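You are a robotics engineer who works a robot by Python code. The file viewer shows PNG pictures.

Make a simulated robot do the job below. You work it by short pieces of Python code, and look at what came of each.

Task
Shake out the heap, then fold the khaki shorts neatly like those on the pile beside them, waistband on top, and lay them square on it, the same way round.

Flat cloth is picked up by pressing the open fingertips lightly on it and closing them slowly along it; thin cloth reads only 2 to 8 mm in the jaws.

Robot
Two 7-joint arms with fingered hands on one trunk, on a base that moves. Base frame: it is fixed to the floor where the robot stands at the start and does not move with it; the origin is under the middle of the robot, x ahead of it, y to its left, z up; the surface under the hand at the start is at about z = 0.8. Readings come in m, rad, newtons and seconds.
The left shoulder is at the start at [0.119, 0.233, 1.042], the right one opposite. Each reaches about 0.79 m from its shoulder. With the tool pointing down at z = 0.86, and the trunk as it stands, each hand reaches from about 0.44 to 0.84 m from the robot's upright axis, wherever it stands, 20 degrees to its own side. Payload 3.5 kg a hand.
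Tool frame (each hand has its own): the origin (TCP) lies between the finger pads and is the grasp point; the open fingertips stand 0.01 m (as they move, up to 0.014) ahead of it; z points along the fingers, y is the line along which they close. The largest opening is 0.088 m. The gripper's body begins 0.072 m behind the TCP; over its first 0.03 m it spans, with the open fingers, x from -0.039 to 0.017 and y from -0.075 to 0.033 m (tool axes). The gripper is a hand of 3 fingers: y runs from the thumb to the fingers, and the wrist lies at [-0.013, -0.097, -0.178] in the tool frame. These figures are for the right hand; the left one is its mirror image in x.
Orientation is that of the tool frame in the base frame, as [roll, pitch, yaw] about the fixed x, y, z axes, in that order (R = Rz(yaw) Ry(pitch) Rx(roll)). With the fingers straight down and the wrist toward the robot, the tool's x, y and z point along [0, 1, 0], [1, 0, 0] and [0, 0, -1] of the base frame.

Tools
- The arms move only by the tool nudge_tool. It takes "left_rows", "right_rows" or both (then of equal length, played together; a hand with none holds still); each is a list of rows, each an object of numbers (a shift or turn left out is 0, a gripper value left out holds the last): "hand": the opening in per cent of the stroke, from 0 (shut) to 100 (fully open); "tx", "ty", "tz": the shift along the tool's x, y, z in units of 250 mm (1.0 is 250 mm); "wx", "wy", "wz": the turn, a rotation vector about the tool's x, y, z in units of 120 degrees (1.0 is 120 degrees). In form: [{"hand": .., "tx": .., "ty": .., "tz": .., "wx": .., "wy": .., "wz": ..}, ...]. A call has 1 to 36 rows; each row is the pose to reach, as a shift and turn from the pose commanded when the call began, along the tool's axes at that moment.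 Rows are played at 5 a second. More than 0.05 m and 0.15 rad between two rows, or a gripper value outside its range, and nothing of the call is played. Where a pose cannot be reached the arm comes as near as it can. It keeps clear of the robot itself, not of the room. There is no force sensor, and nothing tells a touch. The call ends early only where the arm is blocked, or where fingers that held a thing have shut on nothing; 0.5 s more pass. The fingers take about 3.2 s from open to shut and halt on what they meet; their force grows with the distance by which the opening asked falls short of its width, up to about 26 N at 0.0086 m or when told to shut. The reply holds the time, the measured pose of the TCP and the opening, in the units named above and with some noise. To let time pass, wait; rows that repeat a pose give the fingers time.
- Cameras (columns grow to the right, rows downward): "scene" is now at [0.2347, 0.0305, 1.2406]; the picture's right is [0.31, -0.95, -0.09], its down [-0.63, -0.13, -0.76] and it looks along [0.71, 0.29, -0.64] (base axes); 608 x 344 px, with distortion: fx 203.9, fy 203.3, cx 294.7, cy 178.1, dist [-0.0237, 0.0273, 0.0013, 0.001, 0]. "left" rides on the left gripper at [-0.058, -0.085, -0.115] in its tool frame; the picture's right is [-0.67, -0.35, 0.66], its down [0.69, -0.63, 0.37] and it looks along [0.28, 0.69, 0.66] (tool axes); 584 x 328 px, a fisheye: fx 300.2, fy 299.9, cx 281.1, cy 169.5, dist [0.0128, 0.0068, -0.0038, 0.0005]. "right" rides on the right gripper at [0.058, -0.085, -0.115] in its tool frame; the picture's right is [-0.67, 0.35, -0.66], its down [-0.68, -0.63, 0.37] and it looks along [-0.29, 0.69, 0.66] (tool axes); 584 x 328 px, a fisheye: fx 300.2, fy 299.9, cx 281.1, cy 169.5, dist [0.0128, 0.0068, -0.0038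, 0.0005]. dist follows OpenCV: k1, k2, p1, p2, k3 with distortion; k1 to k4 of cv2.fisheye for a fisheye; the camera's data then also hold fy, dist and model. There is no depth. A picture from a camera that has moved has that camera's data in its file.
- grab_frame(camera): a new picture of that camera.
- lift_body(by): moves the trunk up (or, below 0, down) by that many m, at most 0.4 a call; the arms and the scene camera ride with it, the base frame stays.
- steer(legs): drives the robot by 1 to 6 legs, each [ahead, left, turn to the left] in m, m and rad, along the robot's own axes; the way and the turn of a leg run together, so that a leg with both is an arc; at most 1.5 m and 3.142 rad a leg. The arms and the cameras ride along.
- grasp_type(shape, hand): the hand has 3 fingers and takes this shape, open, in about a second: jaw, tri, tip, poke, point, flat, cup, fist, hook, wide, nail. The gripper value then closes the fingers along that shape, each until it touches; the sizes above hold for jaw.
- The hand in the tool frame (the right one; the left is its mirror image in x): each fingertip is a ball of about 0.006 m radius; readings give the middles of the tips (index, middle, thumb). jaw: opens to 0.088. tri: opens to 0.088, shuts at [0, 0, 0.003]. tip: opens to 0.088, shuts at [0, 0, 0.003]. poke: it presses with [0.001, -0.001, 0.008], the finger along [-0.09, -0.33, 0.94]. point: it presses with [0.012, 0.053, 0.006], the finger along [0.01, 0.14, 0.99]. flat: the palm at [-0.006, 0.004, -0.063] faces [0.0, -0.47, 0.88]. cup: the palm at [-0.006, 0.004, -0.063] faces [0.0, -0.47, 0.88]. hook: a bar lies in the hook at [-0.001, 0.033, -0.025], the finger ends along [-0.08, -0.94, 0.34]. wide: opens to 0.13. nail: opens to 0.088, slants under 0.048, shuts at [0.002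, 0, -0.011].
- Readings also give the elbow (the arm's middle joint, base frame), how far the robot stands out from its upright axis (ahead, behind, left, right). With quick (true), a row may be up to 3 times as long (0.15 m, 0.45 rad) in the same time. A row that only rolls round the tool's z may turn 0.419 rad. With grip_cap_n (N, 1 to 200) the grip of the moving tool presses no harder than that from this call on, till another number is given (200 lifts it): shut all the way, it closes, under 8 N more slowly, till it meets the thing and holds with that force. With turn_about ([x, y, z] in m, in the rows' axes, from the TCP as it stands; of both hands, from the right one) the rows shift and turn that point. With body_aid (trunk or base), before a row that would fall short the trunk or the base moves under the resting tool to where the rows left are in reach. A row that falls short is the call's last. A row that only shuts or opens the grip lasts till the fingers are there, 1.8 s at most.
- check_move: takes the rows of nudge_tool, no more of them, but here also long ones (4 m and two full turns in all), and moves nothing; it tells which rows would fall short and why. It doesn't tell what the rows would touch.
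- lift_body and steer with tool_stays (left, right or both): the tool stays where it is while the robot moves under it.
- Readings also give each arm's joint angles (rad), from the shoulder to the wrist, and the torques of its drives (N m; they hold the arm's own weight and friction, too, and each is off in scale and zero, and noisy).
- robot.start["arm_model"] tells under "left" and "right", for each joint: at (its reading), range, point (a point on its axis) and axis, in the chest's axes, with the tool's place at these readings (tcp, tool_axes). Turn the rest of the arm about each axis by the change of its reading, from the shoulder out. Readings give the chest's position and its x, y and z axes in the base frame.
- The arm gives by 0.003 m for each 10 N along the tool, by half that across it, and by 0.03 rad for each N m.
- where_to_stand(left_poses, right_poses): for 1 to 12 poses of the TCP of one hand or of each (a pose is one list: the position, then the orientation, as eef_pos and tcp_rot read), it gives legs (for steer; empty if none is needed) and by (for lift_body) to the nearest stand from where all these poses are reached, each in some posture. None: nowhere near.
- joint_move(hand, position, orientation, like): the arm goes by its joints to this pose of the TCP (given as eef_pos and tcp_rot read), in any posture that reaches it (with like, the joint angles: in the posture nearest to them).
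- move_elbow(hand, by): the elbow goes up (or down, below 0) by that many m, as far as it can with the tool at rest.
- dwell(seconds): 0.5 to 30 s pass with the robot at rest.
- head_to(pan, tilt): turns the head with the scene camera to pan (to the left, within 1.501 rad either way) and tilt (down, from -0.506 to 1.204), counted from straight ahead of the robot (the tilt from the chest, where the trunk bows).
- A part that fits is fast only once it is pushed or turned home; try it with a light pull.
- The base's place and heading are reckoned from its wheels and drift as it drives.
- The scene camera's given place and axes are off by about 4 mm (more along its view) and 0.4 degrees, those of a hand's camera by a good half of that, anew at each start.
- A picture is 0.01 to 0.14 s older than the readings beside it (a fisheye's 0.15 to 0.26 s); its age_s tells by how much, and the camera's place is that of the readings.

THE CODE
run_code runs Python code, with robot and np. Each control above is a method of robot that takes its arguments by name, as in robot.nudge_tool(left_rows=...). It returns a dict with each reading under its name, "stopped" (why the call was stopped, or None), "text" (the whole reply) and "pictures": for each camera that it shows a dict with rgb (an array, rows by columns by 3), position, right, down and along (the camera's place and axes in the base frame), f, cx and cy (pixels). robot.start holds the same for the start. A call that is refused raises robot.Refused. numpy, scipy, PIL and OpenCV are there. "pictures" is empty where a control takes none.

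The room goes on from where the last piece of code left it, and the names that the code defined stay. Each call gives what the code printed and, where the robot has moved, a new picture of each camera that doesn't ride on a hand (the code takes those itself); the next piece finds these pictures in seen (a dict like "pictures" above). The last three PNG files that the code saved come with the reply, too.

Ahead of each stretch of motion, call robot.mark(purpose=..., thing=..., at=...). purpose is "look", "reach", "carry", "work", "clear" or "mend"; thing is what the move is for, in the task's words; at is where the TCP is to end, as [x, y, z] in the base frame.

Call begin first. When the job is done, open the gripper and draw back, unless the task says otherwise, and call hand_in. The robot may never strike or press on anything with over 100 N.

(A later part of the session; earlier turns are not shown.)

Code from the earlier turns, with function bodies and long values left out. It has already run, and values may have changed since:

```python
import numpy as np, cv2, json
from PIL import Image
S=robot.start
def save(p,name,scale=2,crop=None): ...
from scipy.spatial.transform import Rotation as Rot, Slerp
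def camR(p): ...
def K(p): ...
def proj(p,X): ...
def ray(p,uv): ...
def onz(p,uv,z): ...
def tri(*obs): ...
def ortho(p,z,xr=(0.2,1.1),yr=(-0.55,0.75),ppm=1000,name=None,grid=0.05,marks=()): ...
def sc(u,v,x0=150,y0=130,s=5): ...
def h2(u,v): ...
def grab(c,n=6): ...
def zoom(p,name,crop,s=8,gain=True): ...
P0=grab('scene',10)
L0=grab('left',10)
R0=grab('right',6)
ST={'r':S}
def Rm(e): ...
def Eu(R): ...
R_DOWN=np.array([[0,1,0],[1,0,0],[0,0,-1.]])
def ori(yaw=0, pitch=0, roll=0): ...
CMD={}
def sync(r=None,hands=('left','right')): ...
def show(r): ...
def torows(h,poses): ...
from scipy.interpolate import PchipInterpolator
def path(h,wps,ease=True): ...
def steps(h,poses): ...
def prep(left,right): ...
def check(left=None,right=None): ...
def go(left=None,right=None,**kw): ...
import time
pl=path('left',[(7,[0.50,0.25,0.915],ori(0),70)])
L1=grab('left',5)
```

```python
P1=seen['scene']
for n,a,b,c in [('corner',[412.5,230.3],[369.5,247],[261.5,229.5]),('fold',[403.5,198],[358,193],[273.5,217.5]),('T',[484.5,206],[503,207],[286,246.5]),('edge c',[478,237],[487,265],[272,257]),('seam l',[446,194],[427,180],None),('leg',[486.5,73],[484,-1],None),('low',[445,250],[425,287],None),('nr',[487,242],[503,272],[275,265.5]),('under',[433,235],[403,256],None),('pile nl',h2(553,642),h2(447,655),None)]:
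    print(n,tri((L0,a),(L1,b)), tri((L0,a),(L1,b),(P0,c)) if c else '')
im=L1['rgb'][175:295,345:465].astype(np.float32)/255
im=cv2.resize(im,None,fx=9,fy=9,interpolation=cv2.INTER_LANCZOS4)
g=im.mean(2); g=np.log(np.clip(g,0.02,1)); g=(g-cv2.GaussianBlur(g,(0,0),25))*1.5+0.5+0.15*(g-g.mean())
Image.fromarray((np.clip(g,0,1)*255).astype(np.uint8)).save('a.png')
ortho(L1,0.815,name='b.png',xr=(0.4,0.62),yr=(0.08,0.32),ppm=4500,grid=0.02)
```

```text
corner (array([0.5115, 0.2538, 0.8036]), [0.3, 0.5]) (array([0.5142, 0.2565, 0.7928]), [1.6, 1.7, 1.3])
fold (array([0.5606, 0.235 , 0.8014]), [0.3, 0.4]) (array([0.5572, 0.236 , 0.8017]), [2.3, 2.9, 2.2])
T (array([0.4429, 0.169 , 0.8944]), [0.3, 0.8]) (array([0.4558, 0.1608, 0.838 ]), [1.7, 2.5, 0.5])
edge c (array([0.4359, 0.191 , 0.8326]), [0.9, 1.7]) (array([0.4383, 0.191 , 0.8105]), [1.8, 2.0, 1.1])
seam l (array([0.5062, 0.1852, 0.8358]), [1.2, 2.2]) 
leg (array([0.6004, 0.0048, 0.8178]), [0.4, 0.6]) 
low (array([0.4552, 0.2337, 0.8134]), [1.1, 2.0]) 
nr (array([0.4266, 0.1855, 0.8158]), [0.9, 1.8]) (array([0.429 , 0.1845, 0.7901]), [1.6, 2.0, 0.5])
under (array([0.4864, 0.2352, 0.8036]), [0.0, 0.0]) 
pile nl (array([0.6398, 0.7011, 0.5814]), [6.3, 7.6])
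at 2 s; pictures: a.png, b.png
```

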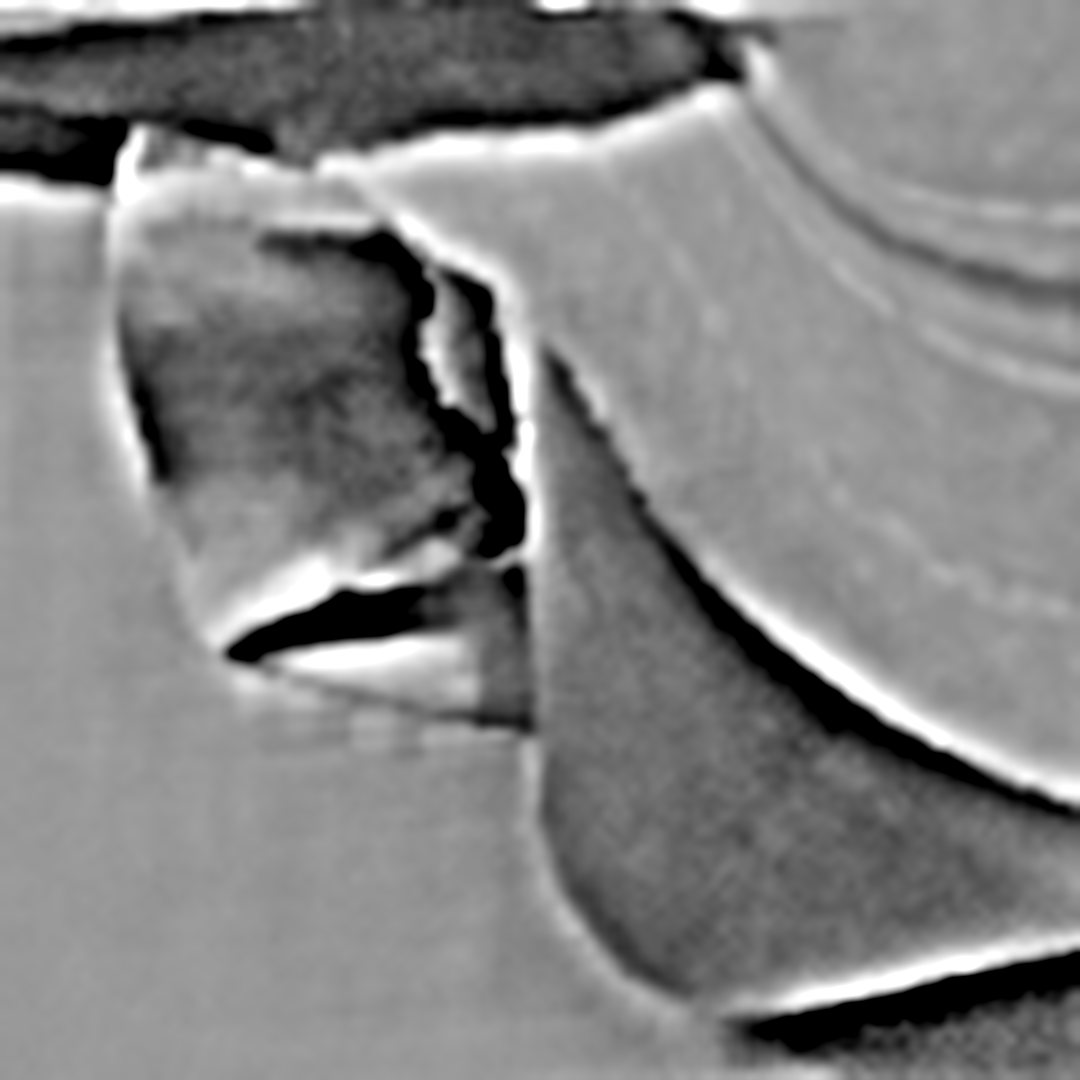

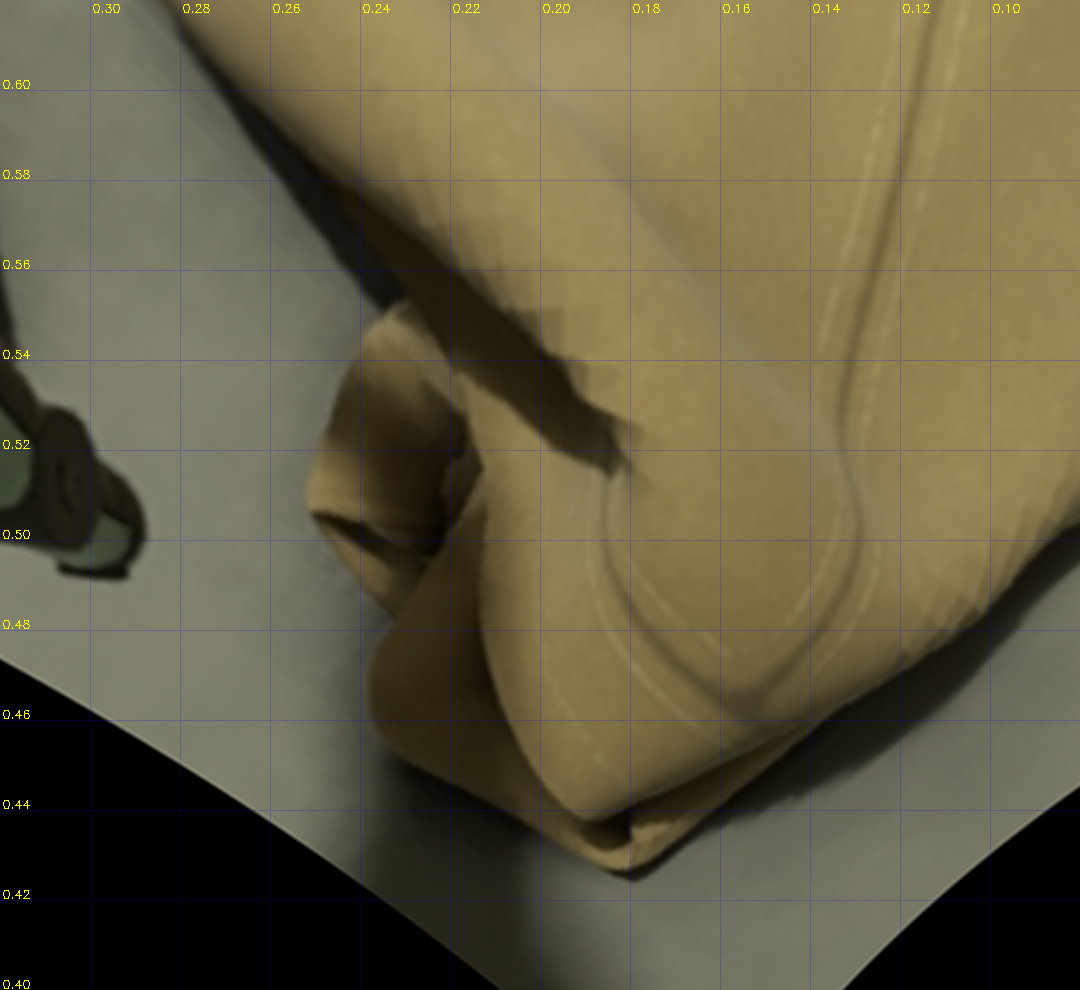

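```python
robot.mark(purpose='reach',thing='waistband corner of the khaki shorts',at=[0.509,0.253,0.811])
pl=path('left',[(9,[0.506,0.258,0.845],ori(-60),50),(12,[0.509,0.253,0.812],None,None)])
r=check(left=pl)
if 'every row' in r['text']:
    r=go(left=pl); print(r['left_fingertips'],r['left_joint torques'])
    L2=grab('left',4); save(L2,'a.png',2)
```

```text
{'left': (np.float64(0.0128), 0.127)}
every row is in reach
left fingertips at the last pose, as now bent (base frame): [[0.521, 0.219, 0.811], [0.534, 0.225, 0.811], [0.489, 0.285, 0.811]]
t 5.3 stopped None
left [0.508, 0.2529, 0.8143] w 0.0439 q [0.885, 1.422, -0.604, 1.972, 1.998, -1.119, -0.082] elb [0.235, 0.512, 1.0] err [-0.001  -0.0001  0.0023] 0.003
right [0.4799, -0.1523, 1.1193] w 0.0876 q [2.32, 1.318, -1.199, 2.0, -2.161, 2.023, -2.597] elb [0.2939, -0.423, 1.206] err [-0.0003  0.0002  0.0002] 0.002
[[-0.0047, 0.0283, 0.0023], [0.0093, 0.0277, 0.0028], [0.0, -0.0299, 0.0036]] [7.69, 7.63, 5.15, 0.23, 0.04, 0.16, -0.07]
at 6 s; pictures: scene, a.png
```

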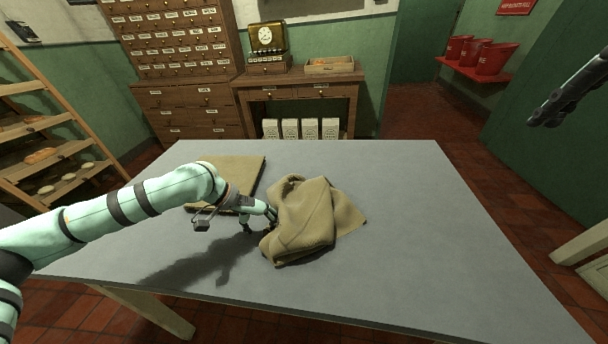

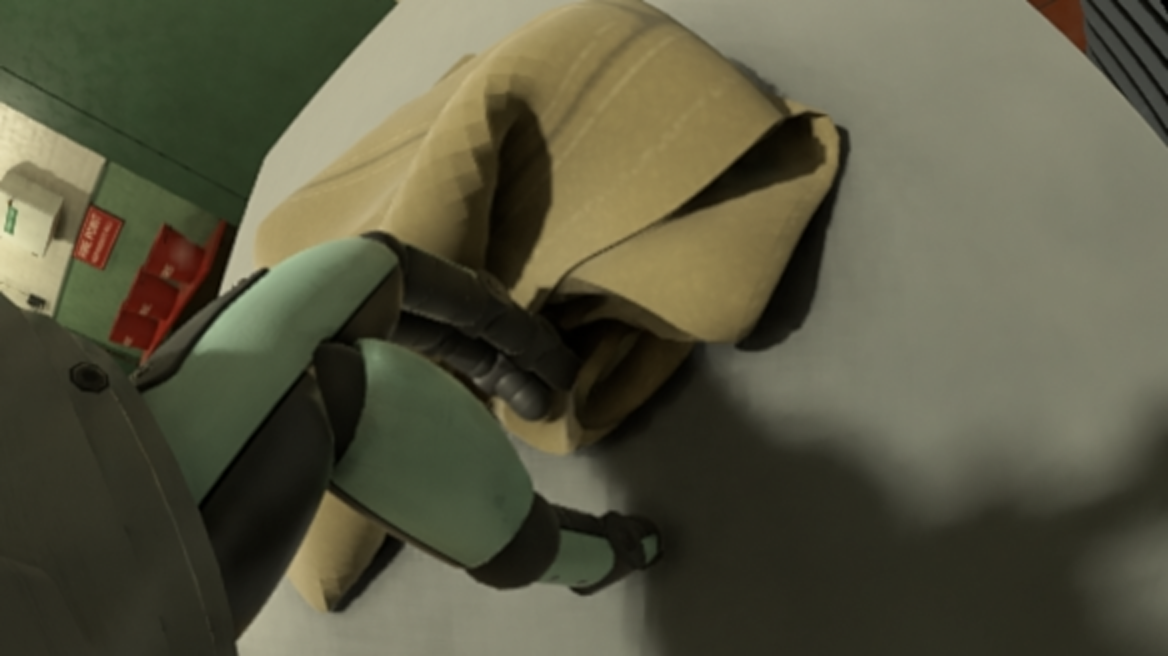

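```python
c=CMD['left']; d=c[1][:,1]
pl=path('left',[(8,c[0]+d*0.008+[0,0,-0.001],None,0),(10,None,None,0)],ease=False)
r=go(left=pl); print(r['left_fingertips'],r['left_joint torques'])
L3=grab('left',3); save(L3,'a.png',2)
```

```text
t 10.2 stopped None
left [0.5118, 0.2456, 0.8129] w 0.0 q [0.909, 1.396, -0.621, 1.965, 1.977, -1.133, -0.056] elb [0.242, 0.509, 0.995] err [-0.0012 -0.0005  0.0019] 0.004
right [0.4801, -0.1525, 1.1191] w 0.0876 q [2.32, 1.318, -1.199, 2.0, -2.161, 2.023, -2.597] elb [0.2939, -0.423, 1.206] err [-0.0001  0.      0.    ] 0.002
[[-0.0064, 0.0, 0.0035], [0.0091, 0.0007, 0.0027], [0.0007, 0.0011, 0.0024]] [8.13, 8.09, 5.29, 0.42, -0.04, 0.15, -0.02]
at 12 s; pictures: scene, a.png
```

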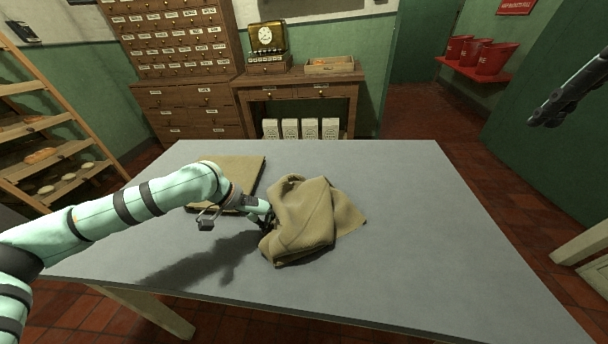

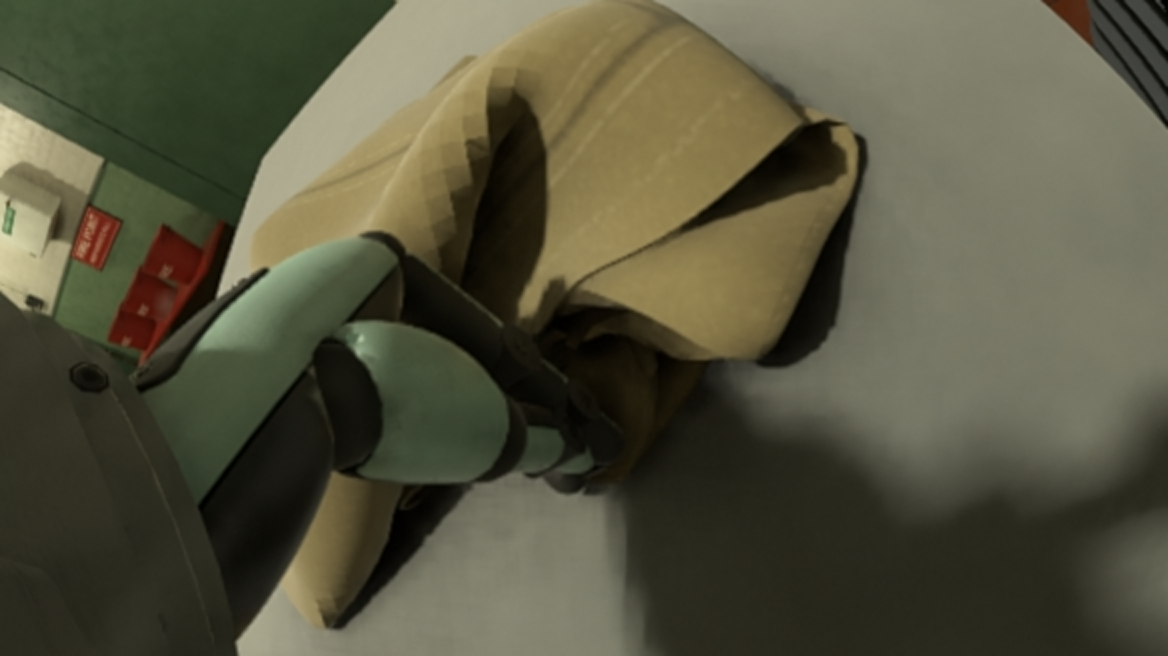

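```python
L3=grab('left',8); P3=grab('scene',8); R3=grab('right',4)
def gam(p,g=0.55):
    q=dict(p); q['rgb']=(255*(p['rgb']/255.)**g).astype(np.uint8); return q
zoom(gam(L3),'a.png',(230,140,390,270),7)
zoom(gam(L2),'b.png',(230,140,390,310),6)
zoom(gam(P3),'c.png',(230,190,310,270),10)
print(tri((L1,[369.5,247]),(L2,h2(568,453))), tri((L0,[412.5,230.3]),(L2,h2(568,453))))
print(tri((L1,[503,272]),(L2,h2(833,122))))
```

```text
(array([0.5092, 0.2527, 0.8158]), [4.3, 6.8]) (array([0.5082, 0.2537, 0.8188]), [1.7, 4.8])
(array([0.4273, 0.1843, 0.8144]), [1.2, 1.5])
at 13 s; pictures: a.png, b.png, c.png
```

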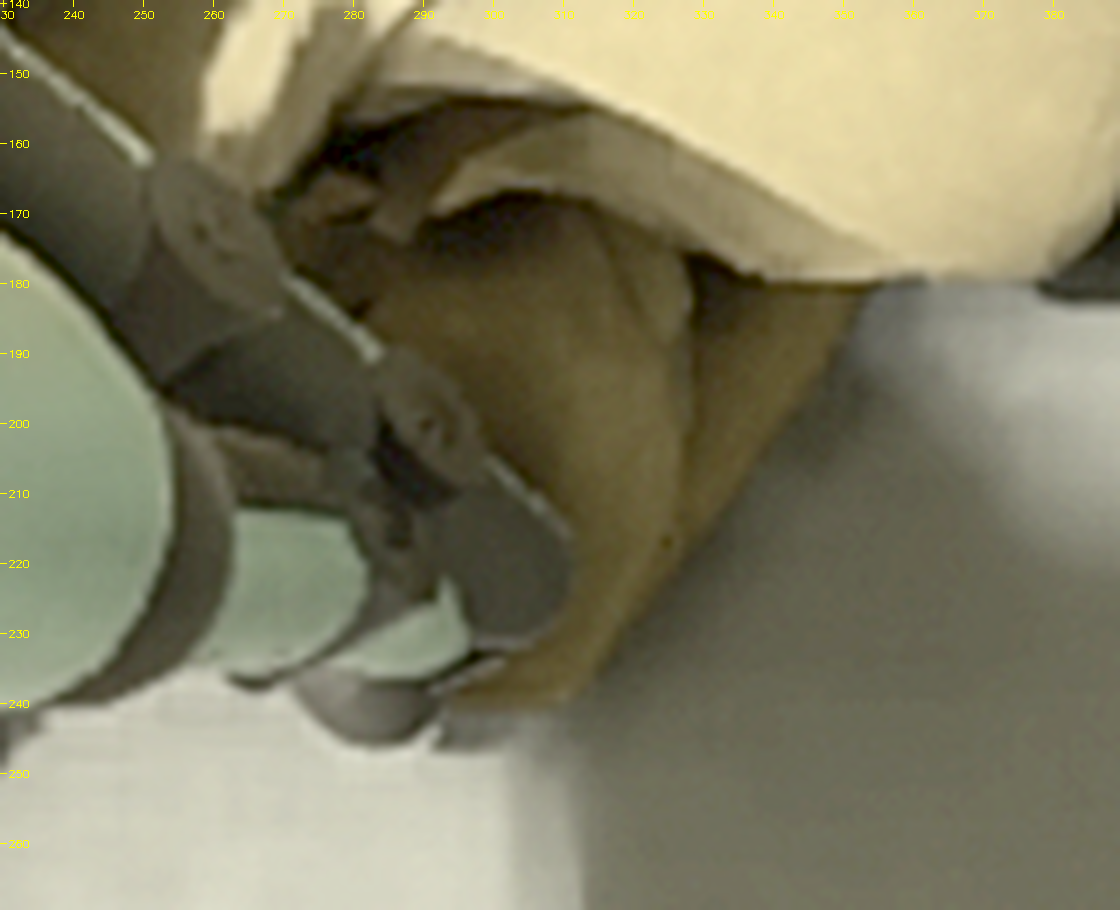

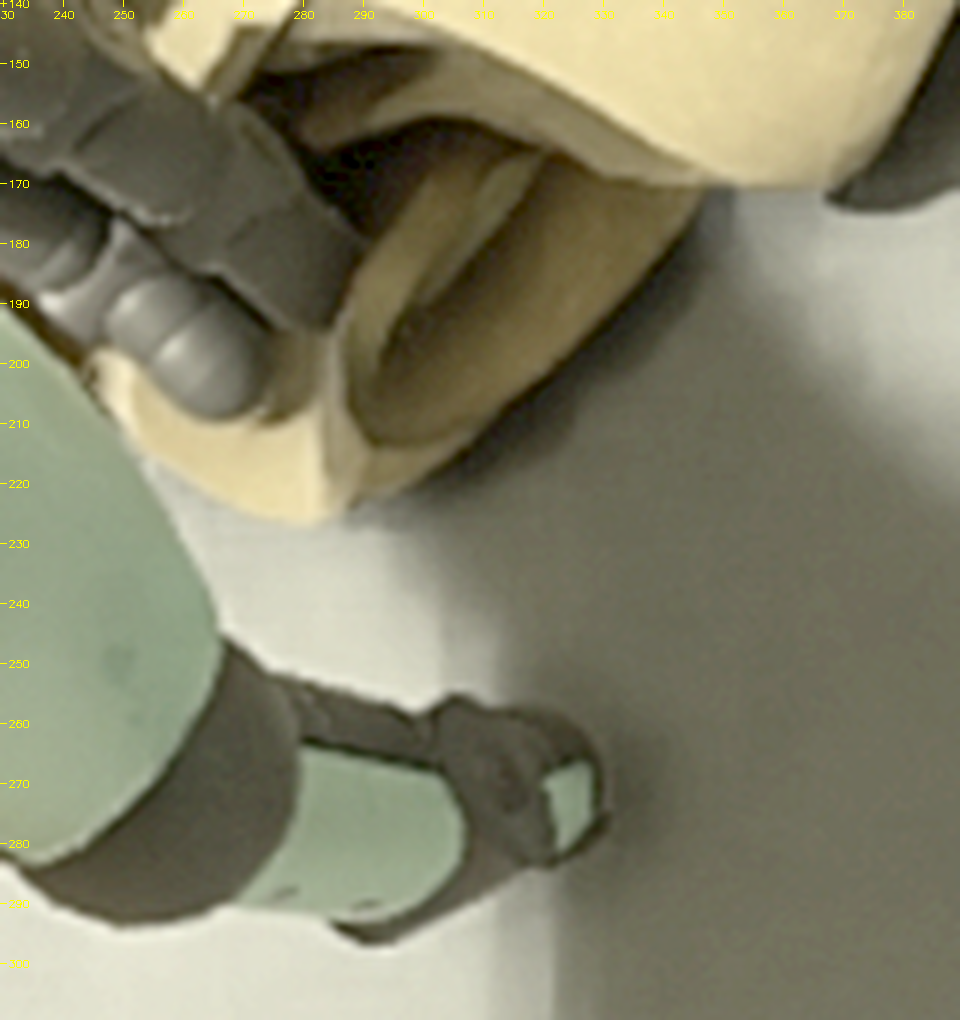

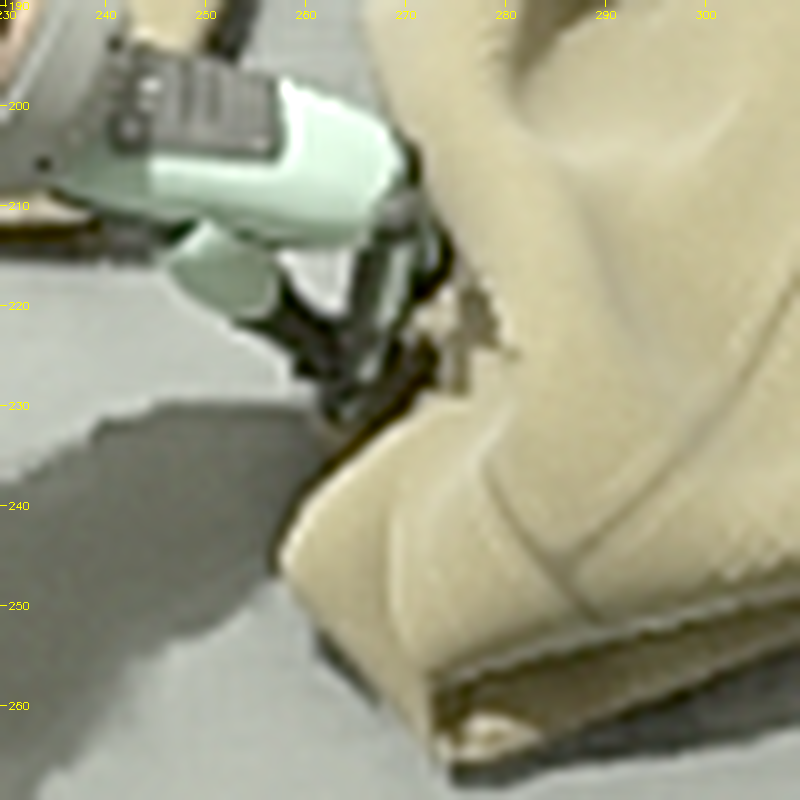

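```python
robot.mark(purpose='mend',thing='waistband corner of the khaki shorts',at=[0.511,0.248,0.806])
pl=path('left',[(2,[0.513,0.246,0.822],None,0),(9,[0.510,0.250,0.822],None,50),(12,[0.510,0.250,0.806],None,50)],ease=False)
r=go(left=pl); print(r['left_fingertips'],r['left_joint torques'])
L4=grab('left',4); zoom(gam(L4),'a.png',(200,120,400,320),5)
```

```text
t 18.0 stopped None
left [0.5093, 0.2492, 0.8127] w 0.0432 q [0.887, 1.408, -0.609, 1.967, 1.984, -1.112, -0.08] elb [0.238, 0.511, 0.996] err [-0.0007 -0.0008  0.0067] 0.007
right [0.4793, -0.1527, 1.1192] w 0.0876 q [2.318, 1.316, -1.201, 2.0, -2.162, 2.019, -2.597] elb [0.294, -0.423, 1.205] err [-0.0009 -0.0002  0.0001] 0.002
[[-0.0053, 0.0263, 0.0038], [0.0087, 0.0273, 0.004], [-0.001, -0.0291, 0.0033]] [4.34, 6.96, 2.53, -0.12, -0.26, -0.56, -0.11]
at 20 s; pictures: scene, a.png
```

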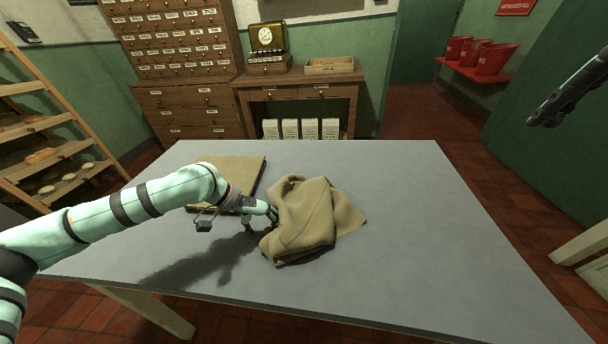

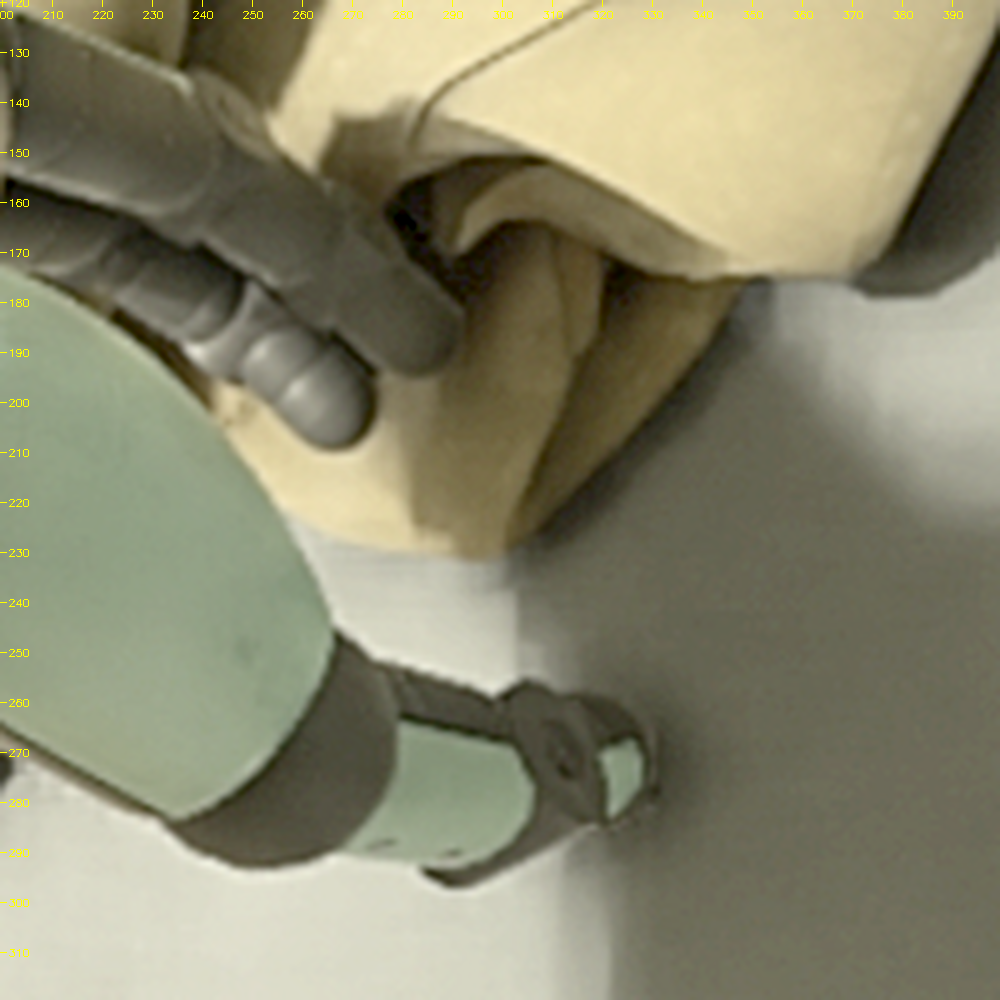

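```python
c=CMD['left']; d=c[1][:,1]
pl=path('left',[(10,c[0]+d*0.006+[0,0,0.0005],None,0),(11,None,None,0)],ease=False)
r=go(left=pl); print(r['left_fingertips'],r['left_joint torques'])
L5=grab('left',4); zoom(gam(L5),'a.png',(200,120,400,320),5)
```

```text
t 23.6 stopped None
left [0.5124, 0.2446, 0.809] w 0.0036 q [0.908, 1.388, -0.627, 1.963, 1.965, -1.127, -0.056] elb [0.243, 0.508, 0.993] err [-0.0006 -0.0002  0.0025] 0.004
right [0.4802, -0.1525, 1.1192] w 0.0876 q [2.32, 1.318, -1.199, 2.0, -2.161, 2.023, -2.597] elb [0.294, -0.423, 1.206] err [0.     0.     0.0001] 0.003
[[-0.0059, -0.0015, -0.002], [0.0093, 0.0034, -0.0004], [-0.0003, 0.0136, -0.0074]] [8.86, 7.86, 5.14, 0.31, 0.01, 0.05, 0.0]
at 24 s; pictures: scene, a.png
```

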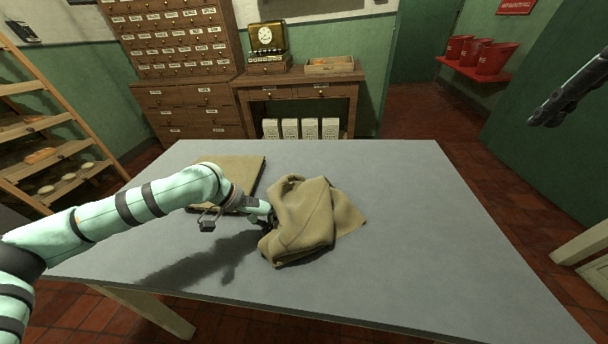

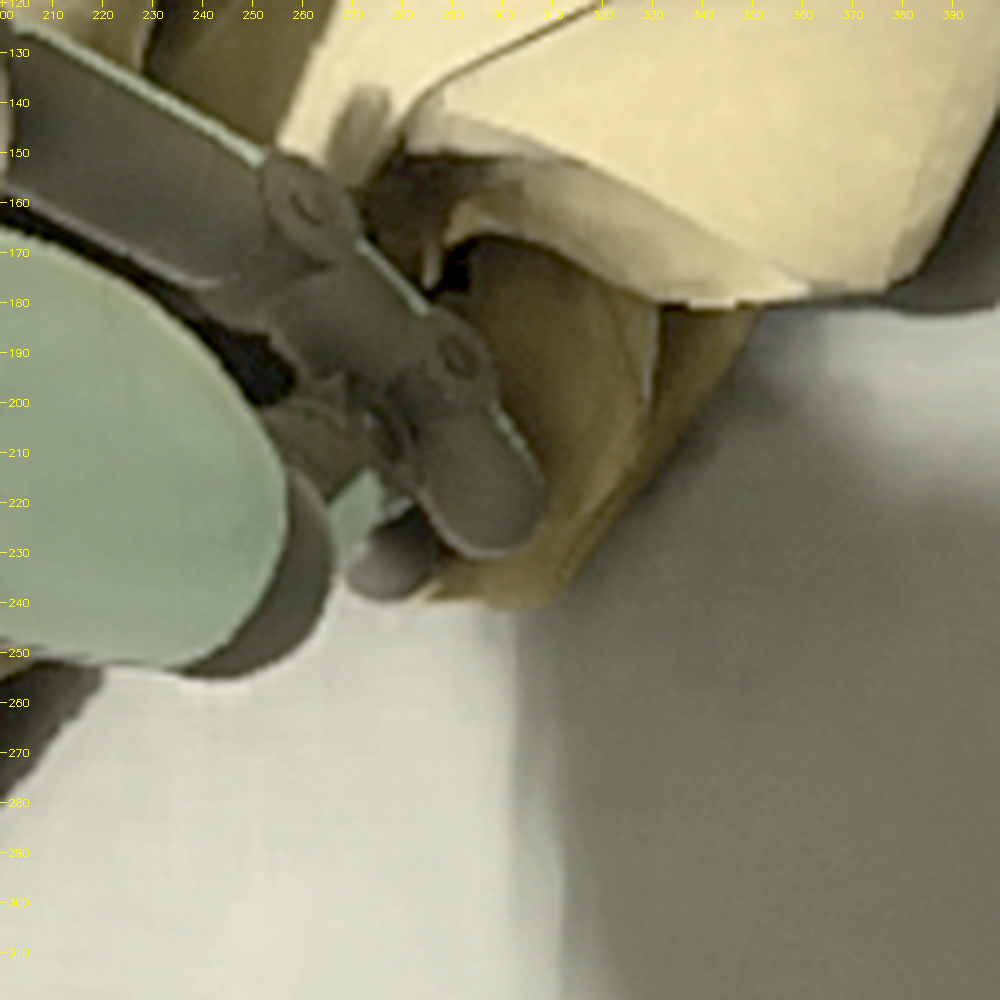

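```python
robot.mark(purpose='work',thing='khaki shorts: lift the waistband corner',at=[0.51,0.25,0.85])
pl=path('left',[(4,[0.511,0.249,0.845],None,0)],ease=False)
r=go(left=pl); print(r['left_fingertips'],r['left_joint torques'])
L6=grab('left',4); zoom(gam(L6),'a.png',(200,120,400,320),5)
zoom(gam(grab('scene',4)),'c.png',(220,180,310,270),9)
```

```text
t 25.0 stopped None
left [0.5102, 0.2491, 0.8472] w 0.0 q [0.962, 1.449, -0.595, 1.979, 2.066, -1.187, -0.028] elb [0.24, 0.512, 1.015] err [-0.0008  0.0001  0.0022] 0.004
right [0.48, -0.1523, 1.1193] w 0.0876 q [2.32, 1.318, -1.199, 2.0, -2.161, 2.023, -2.597] elb [0.294, -0.423, 1.206] err [-0.0002  0.0002  0.0002] 0.003
[[-0.0042, -0.0034, -0.0018], [0.0098, 0.0026, 0.0013], [0.0014, 0.0152, -0.0068]] [9.37, 7.52, 5.65, -0.21, 0.1, 0.3, -0.01]
at 25 s; pictures: scene, a.png, c.png
```

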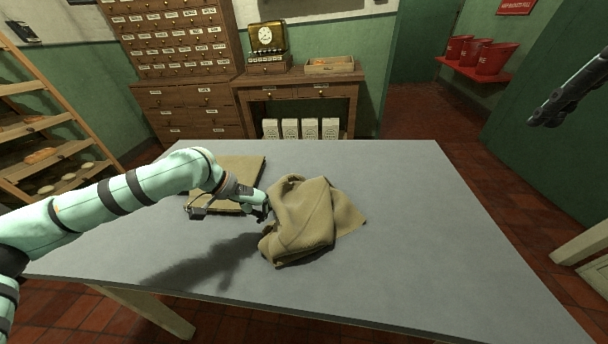

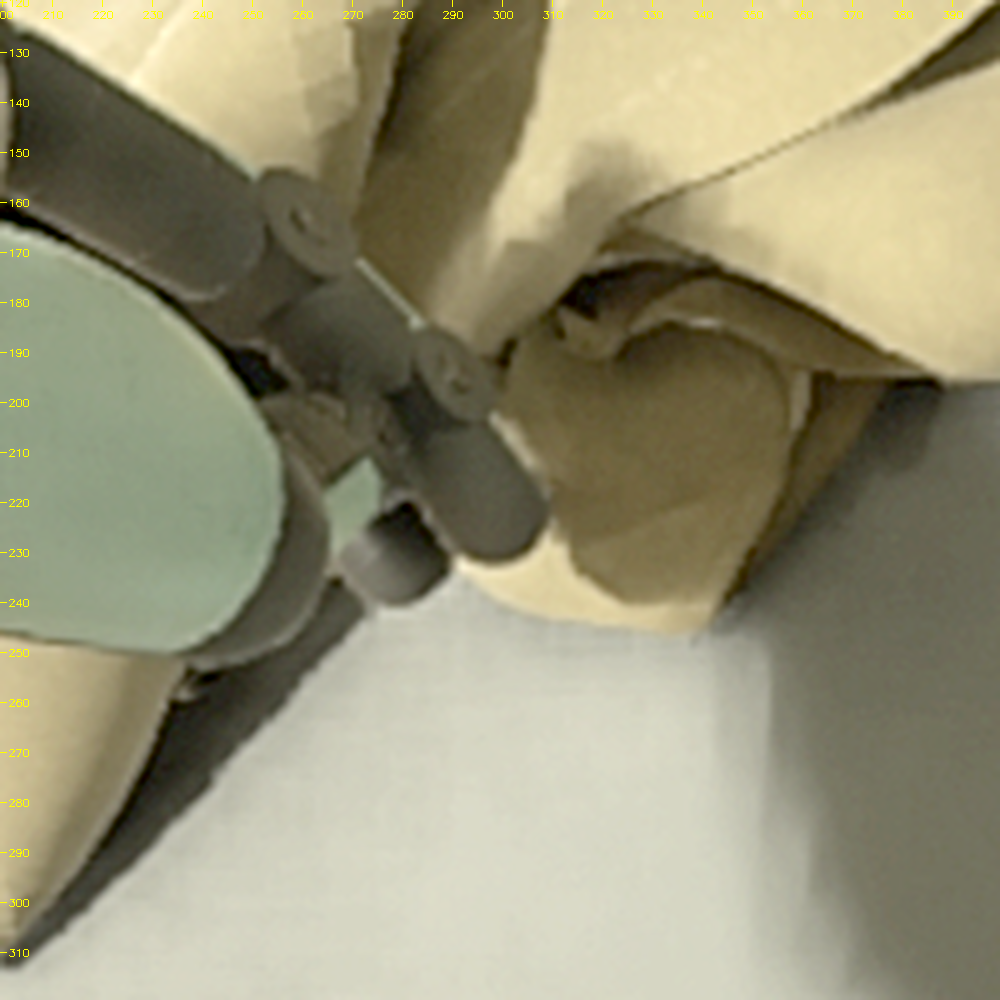

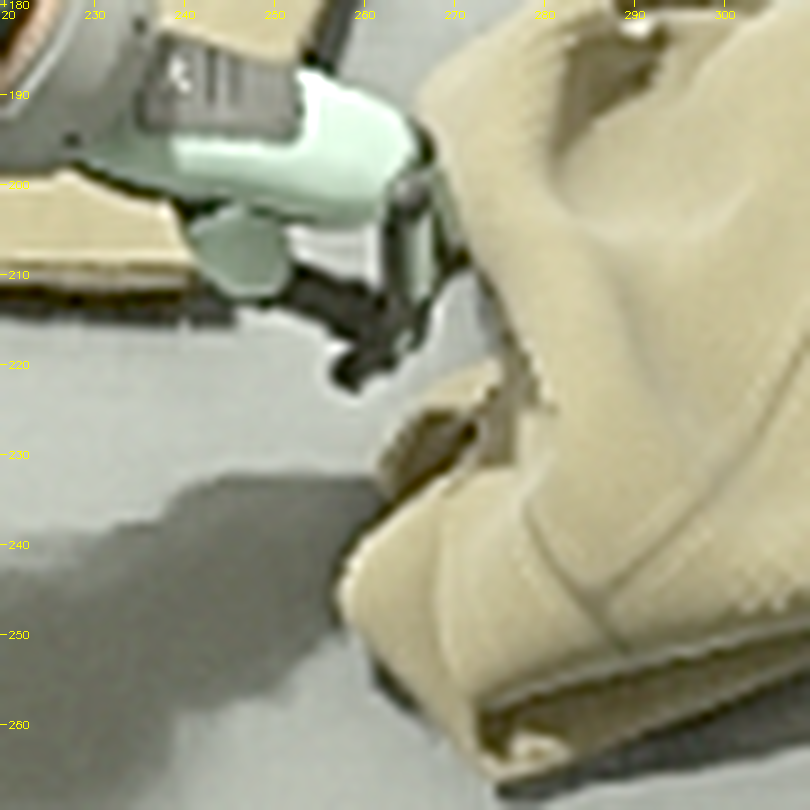

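```python
L6=grab('left',8); save(L6,'a.png',2)
# static features between views: dense match on the heap
def lk(pa,pb,pts):
    a=cv2.cvtColor(pa['rgb'],cv2.COLOR_RGB2GRAY); b=cv2.cvtColor(pb['rgb'],cv2.COLOR_RGB2GRAY)
    return a,b
print(tri((L5,[309.5,240.5]),(L6,[341,246])), tri((L4,[301,230.5]),(L6,[341,246])))
for z in (0.795,0.8,0.805): print(z,onz(L6,[341,246],z),onz(L5,[309.5,240.5],z),onz(L4,[301,230.5],z))
# table edges: sub-pixel edge points in several views -> fit rectangle pose and height
def table_mask(p):
    im=cv2.GaussianBlur(p['rgb'],(0,0),0.7).astype(float); mx=im.max(2); mn=im.min(2)
    return ((mx-mn)/np.maximum(mx,1)<0.2)&(mx>70)
ims=[]
for p in (P0,L0,R0,L2):
    ims.append(ortho(p,0.8,xr=(0.2,1.15),yr=(-0.45,0.45),ppm=600,grid=0.1))
Image.fromarray(np.vstack([np.hstack(ims[:2]),np.hstack(ims[2:])])).save('b.png')
```

```text
(array([0.5126, 0.2511, 0.795 ]), [0.5, 0.4]) (array([0.4957, 0.2583, 0.8243]), [1.2, 1.0])
0.795 [0.51265824 0.25131803 0.795     ] [0.51252722 0.2507904  0.795     ] [0.5183292 0.2471695 0.795    ]
0.8 [0.50980575 0.25259212 0.8       ] [0.50892601 0.25229116 0.8       ] [0.51441983 0.24899021 0.8       ]
0.805 [0.50695327 0.25386621 0.805     ] [0.5053248  0.25379192 0.805     ] [0.51051046 0.25081093 0.805     ]
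at 25 s; pictures: a.png, b.png
```

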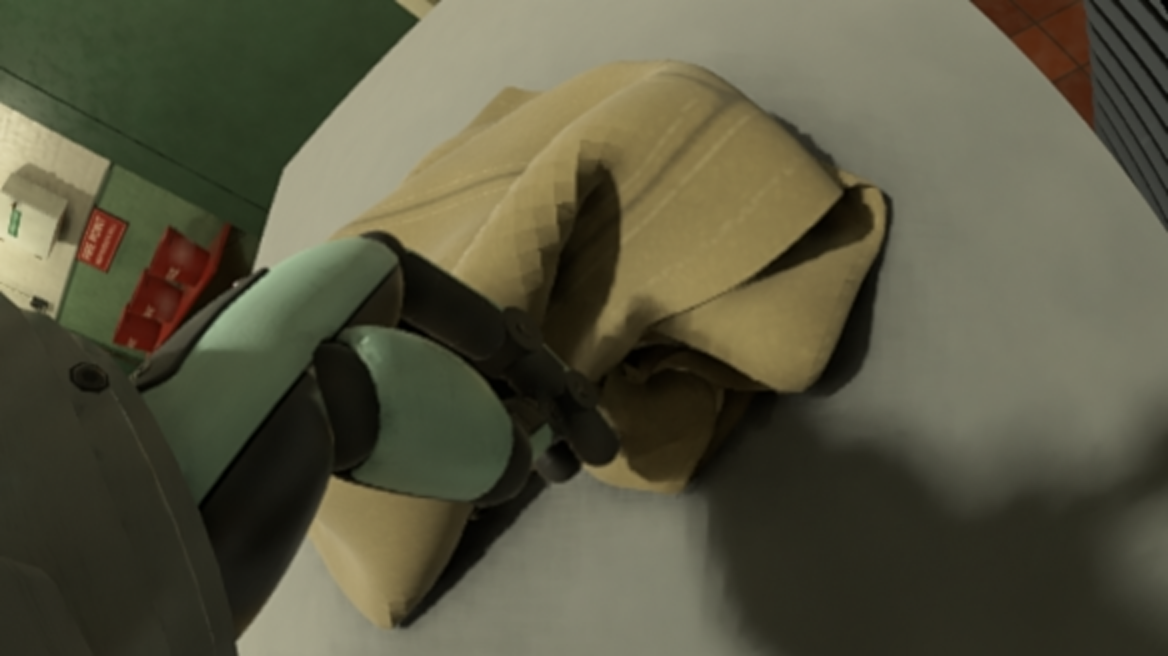

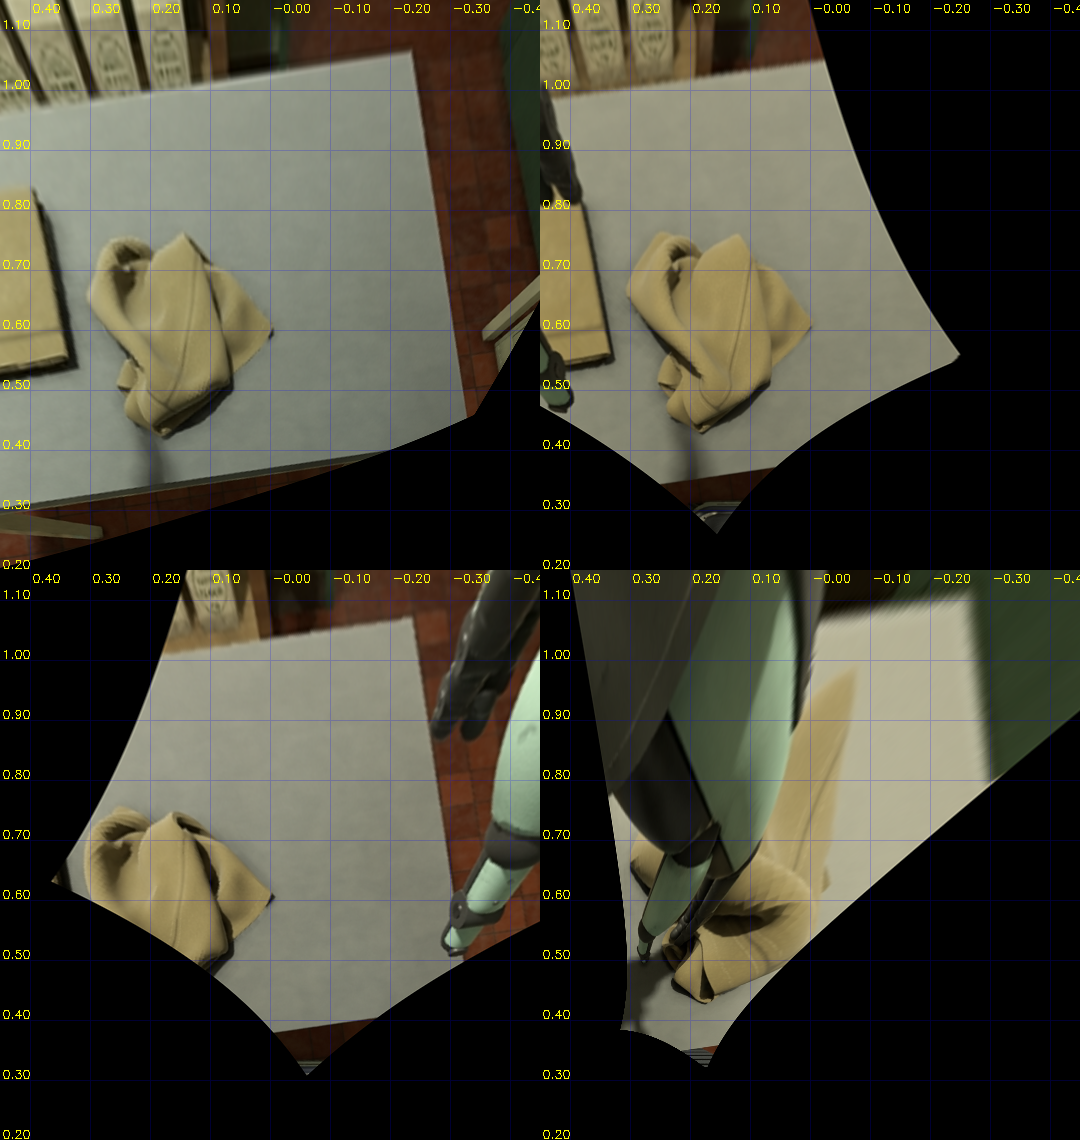

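```python
P6=grab('scene',8)
a=ortho(gam(L6),0.803,xr=(0.46,0.58),yr=(0.17,0.29),ppm=5000,grid=0.01)
b=ortho(gam(P6),0.803,xr=(0.46,0.58),yr=(0.17,0.29),ppm=5000,grid=0.01)
Image.fromarray(np.hstack([a,b])).save('a.png')
zoom(gam(L6),'b.png',(270,130,420,260),8)
print(tri((L5,[288,176]),(L6,[320,190])), tri((L5,[273,150]),(L6,[322,166])))
```

```text
(array([0.5259, 0.2094, 0.7986]), [0.1, 0.0]) (array([0.494 , 0.2225, 0.8455]), [5.1, 4.1])
at 25 s; pictures: a.png, b.png
```

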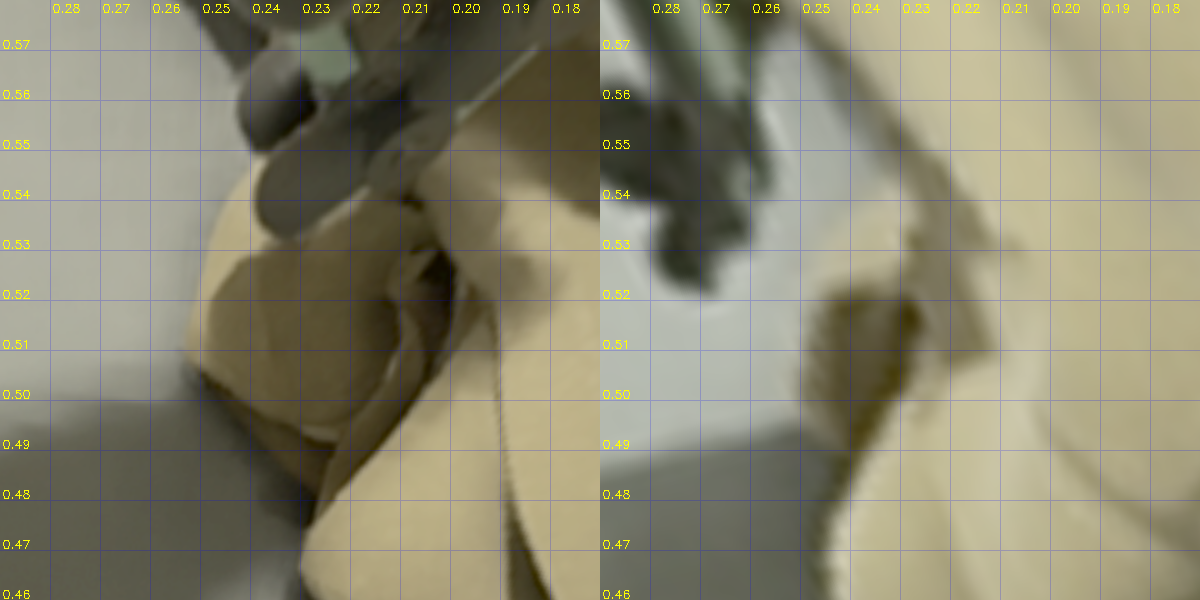

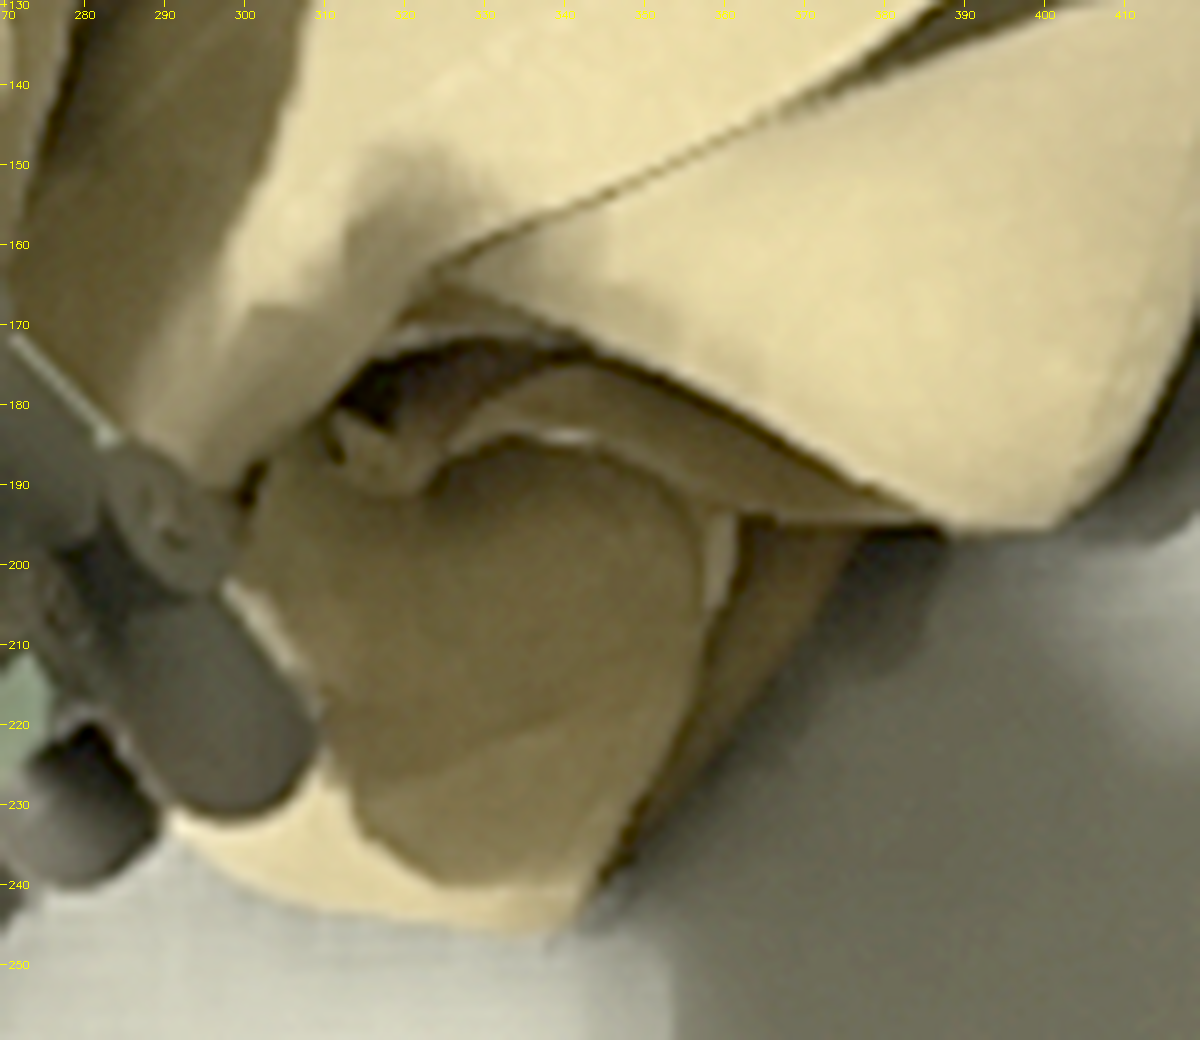

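```python
sync()
robot.mark(purpose='mend',thing='waistband corner of the khaki shorts',at=[0.52,0.234,0.808])
pl=path('left',[(7,[0.518,0.238,0.838],ori(-12),37),(11,[0.520,0.234,0.808],None,37)])
r=go(left=pl); print(r['left_fingertips'],r['left_joint torques'])
L7=grab('left',4); zoom(gam(L7),'a.png',(200,120,400,320),5)
```

```text
t 27.9 stopped None
left [0.5198, 0.2337, 0.8117] w 0.0341 q [1.019, 1.374, -0.777, 2.211, 1.299, -1.347, 1.346] elb [0.258, 0.501, 0.999] err [-0.0002 -0.0003  0.0037] 0.006
right [0.4795, -0.1528, 1.119] w 0.0876 q [2.316, 1.316, -1.201, 1.998, -2.162, 2.019, -2.597] elb [0.294, -0.423, 1.205] err [-0.0005 -0.0005 -0.0003] 0.002
[[-0.005, 0.0208, 0.0026], [0.0088, 0.0225, 0.0029], [0.0008, -0.024, 0.0023]] [4.36, 5.72, 1.8, 0.57, 0.47, 0.06, -0.03]
at 28 s; pictures: scene, a.png
```

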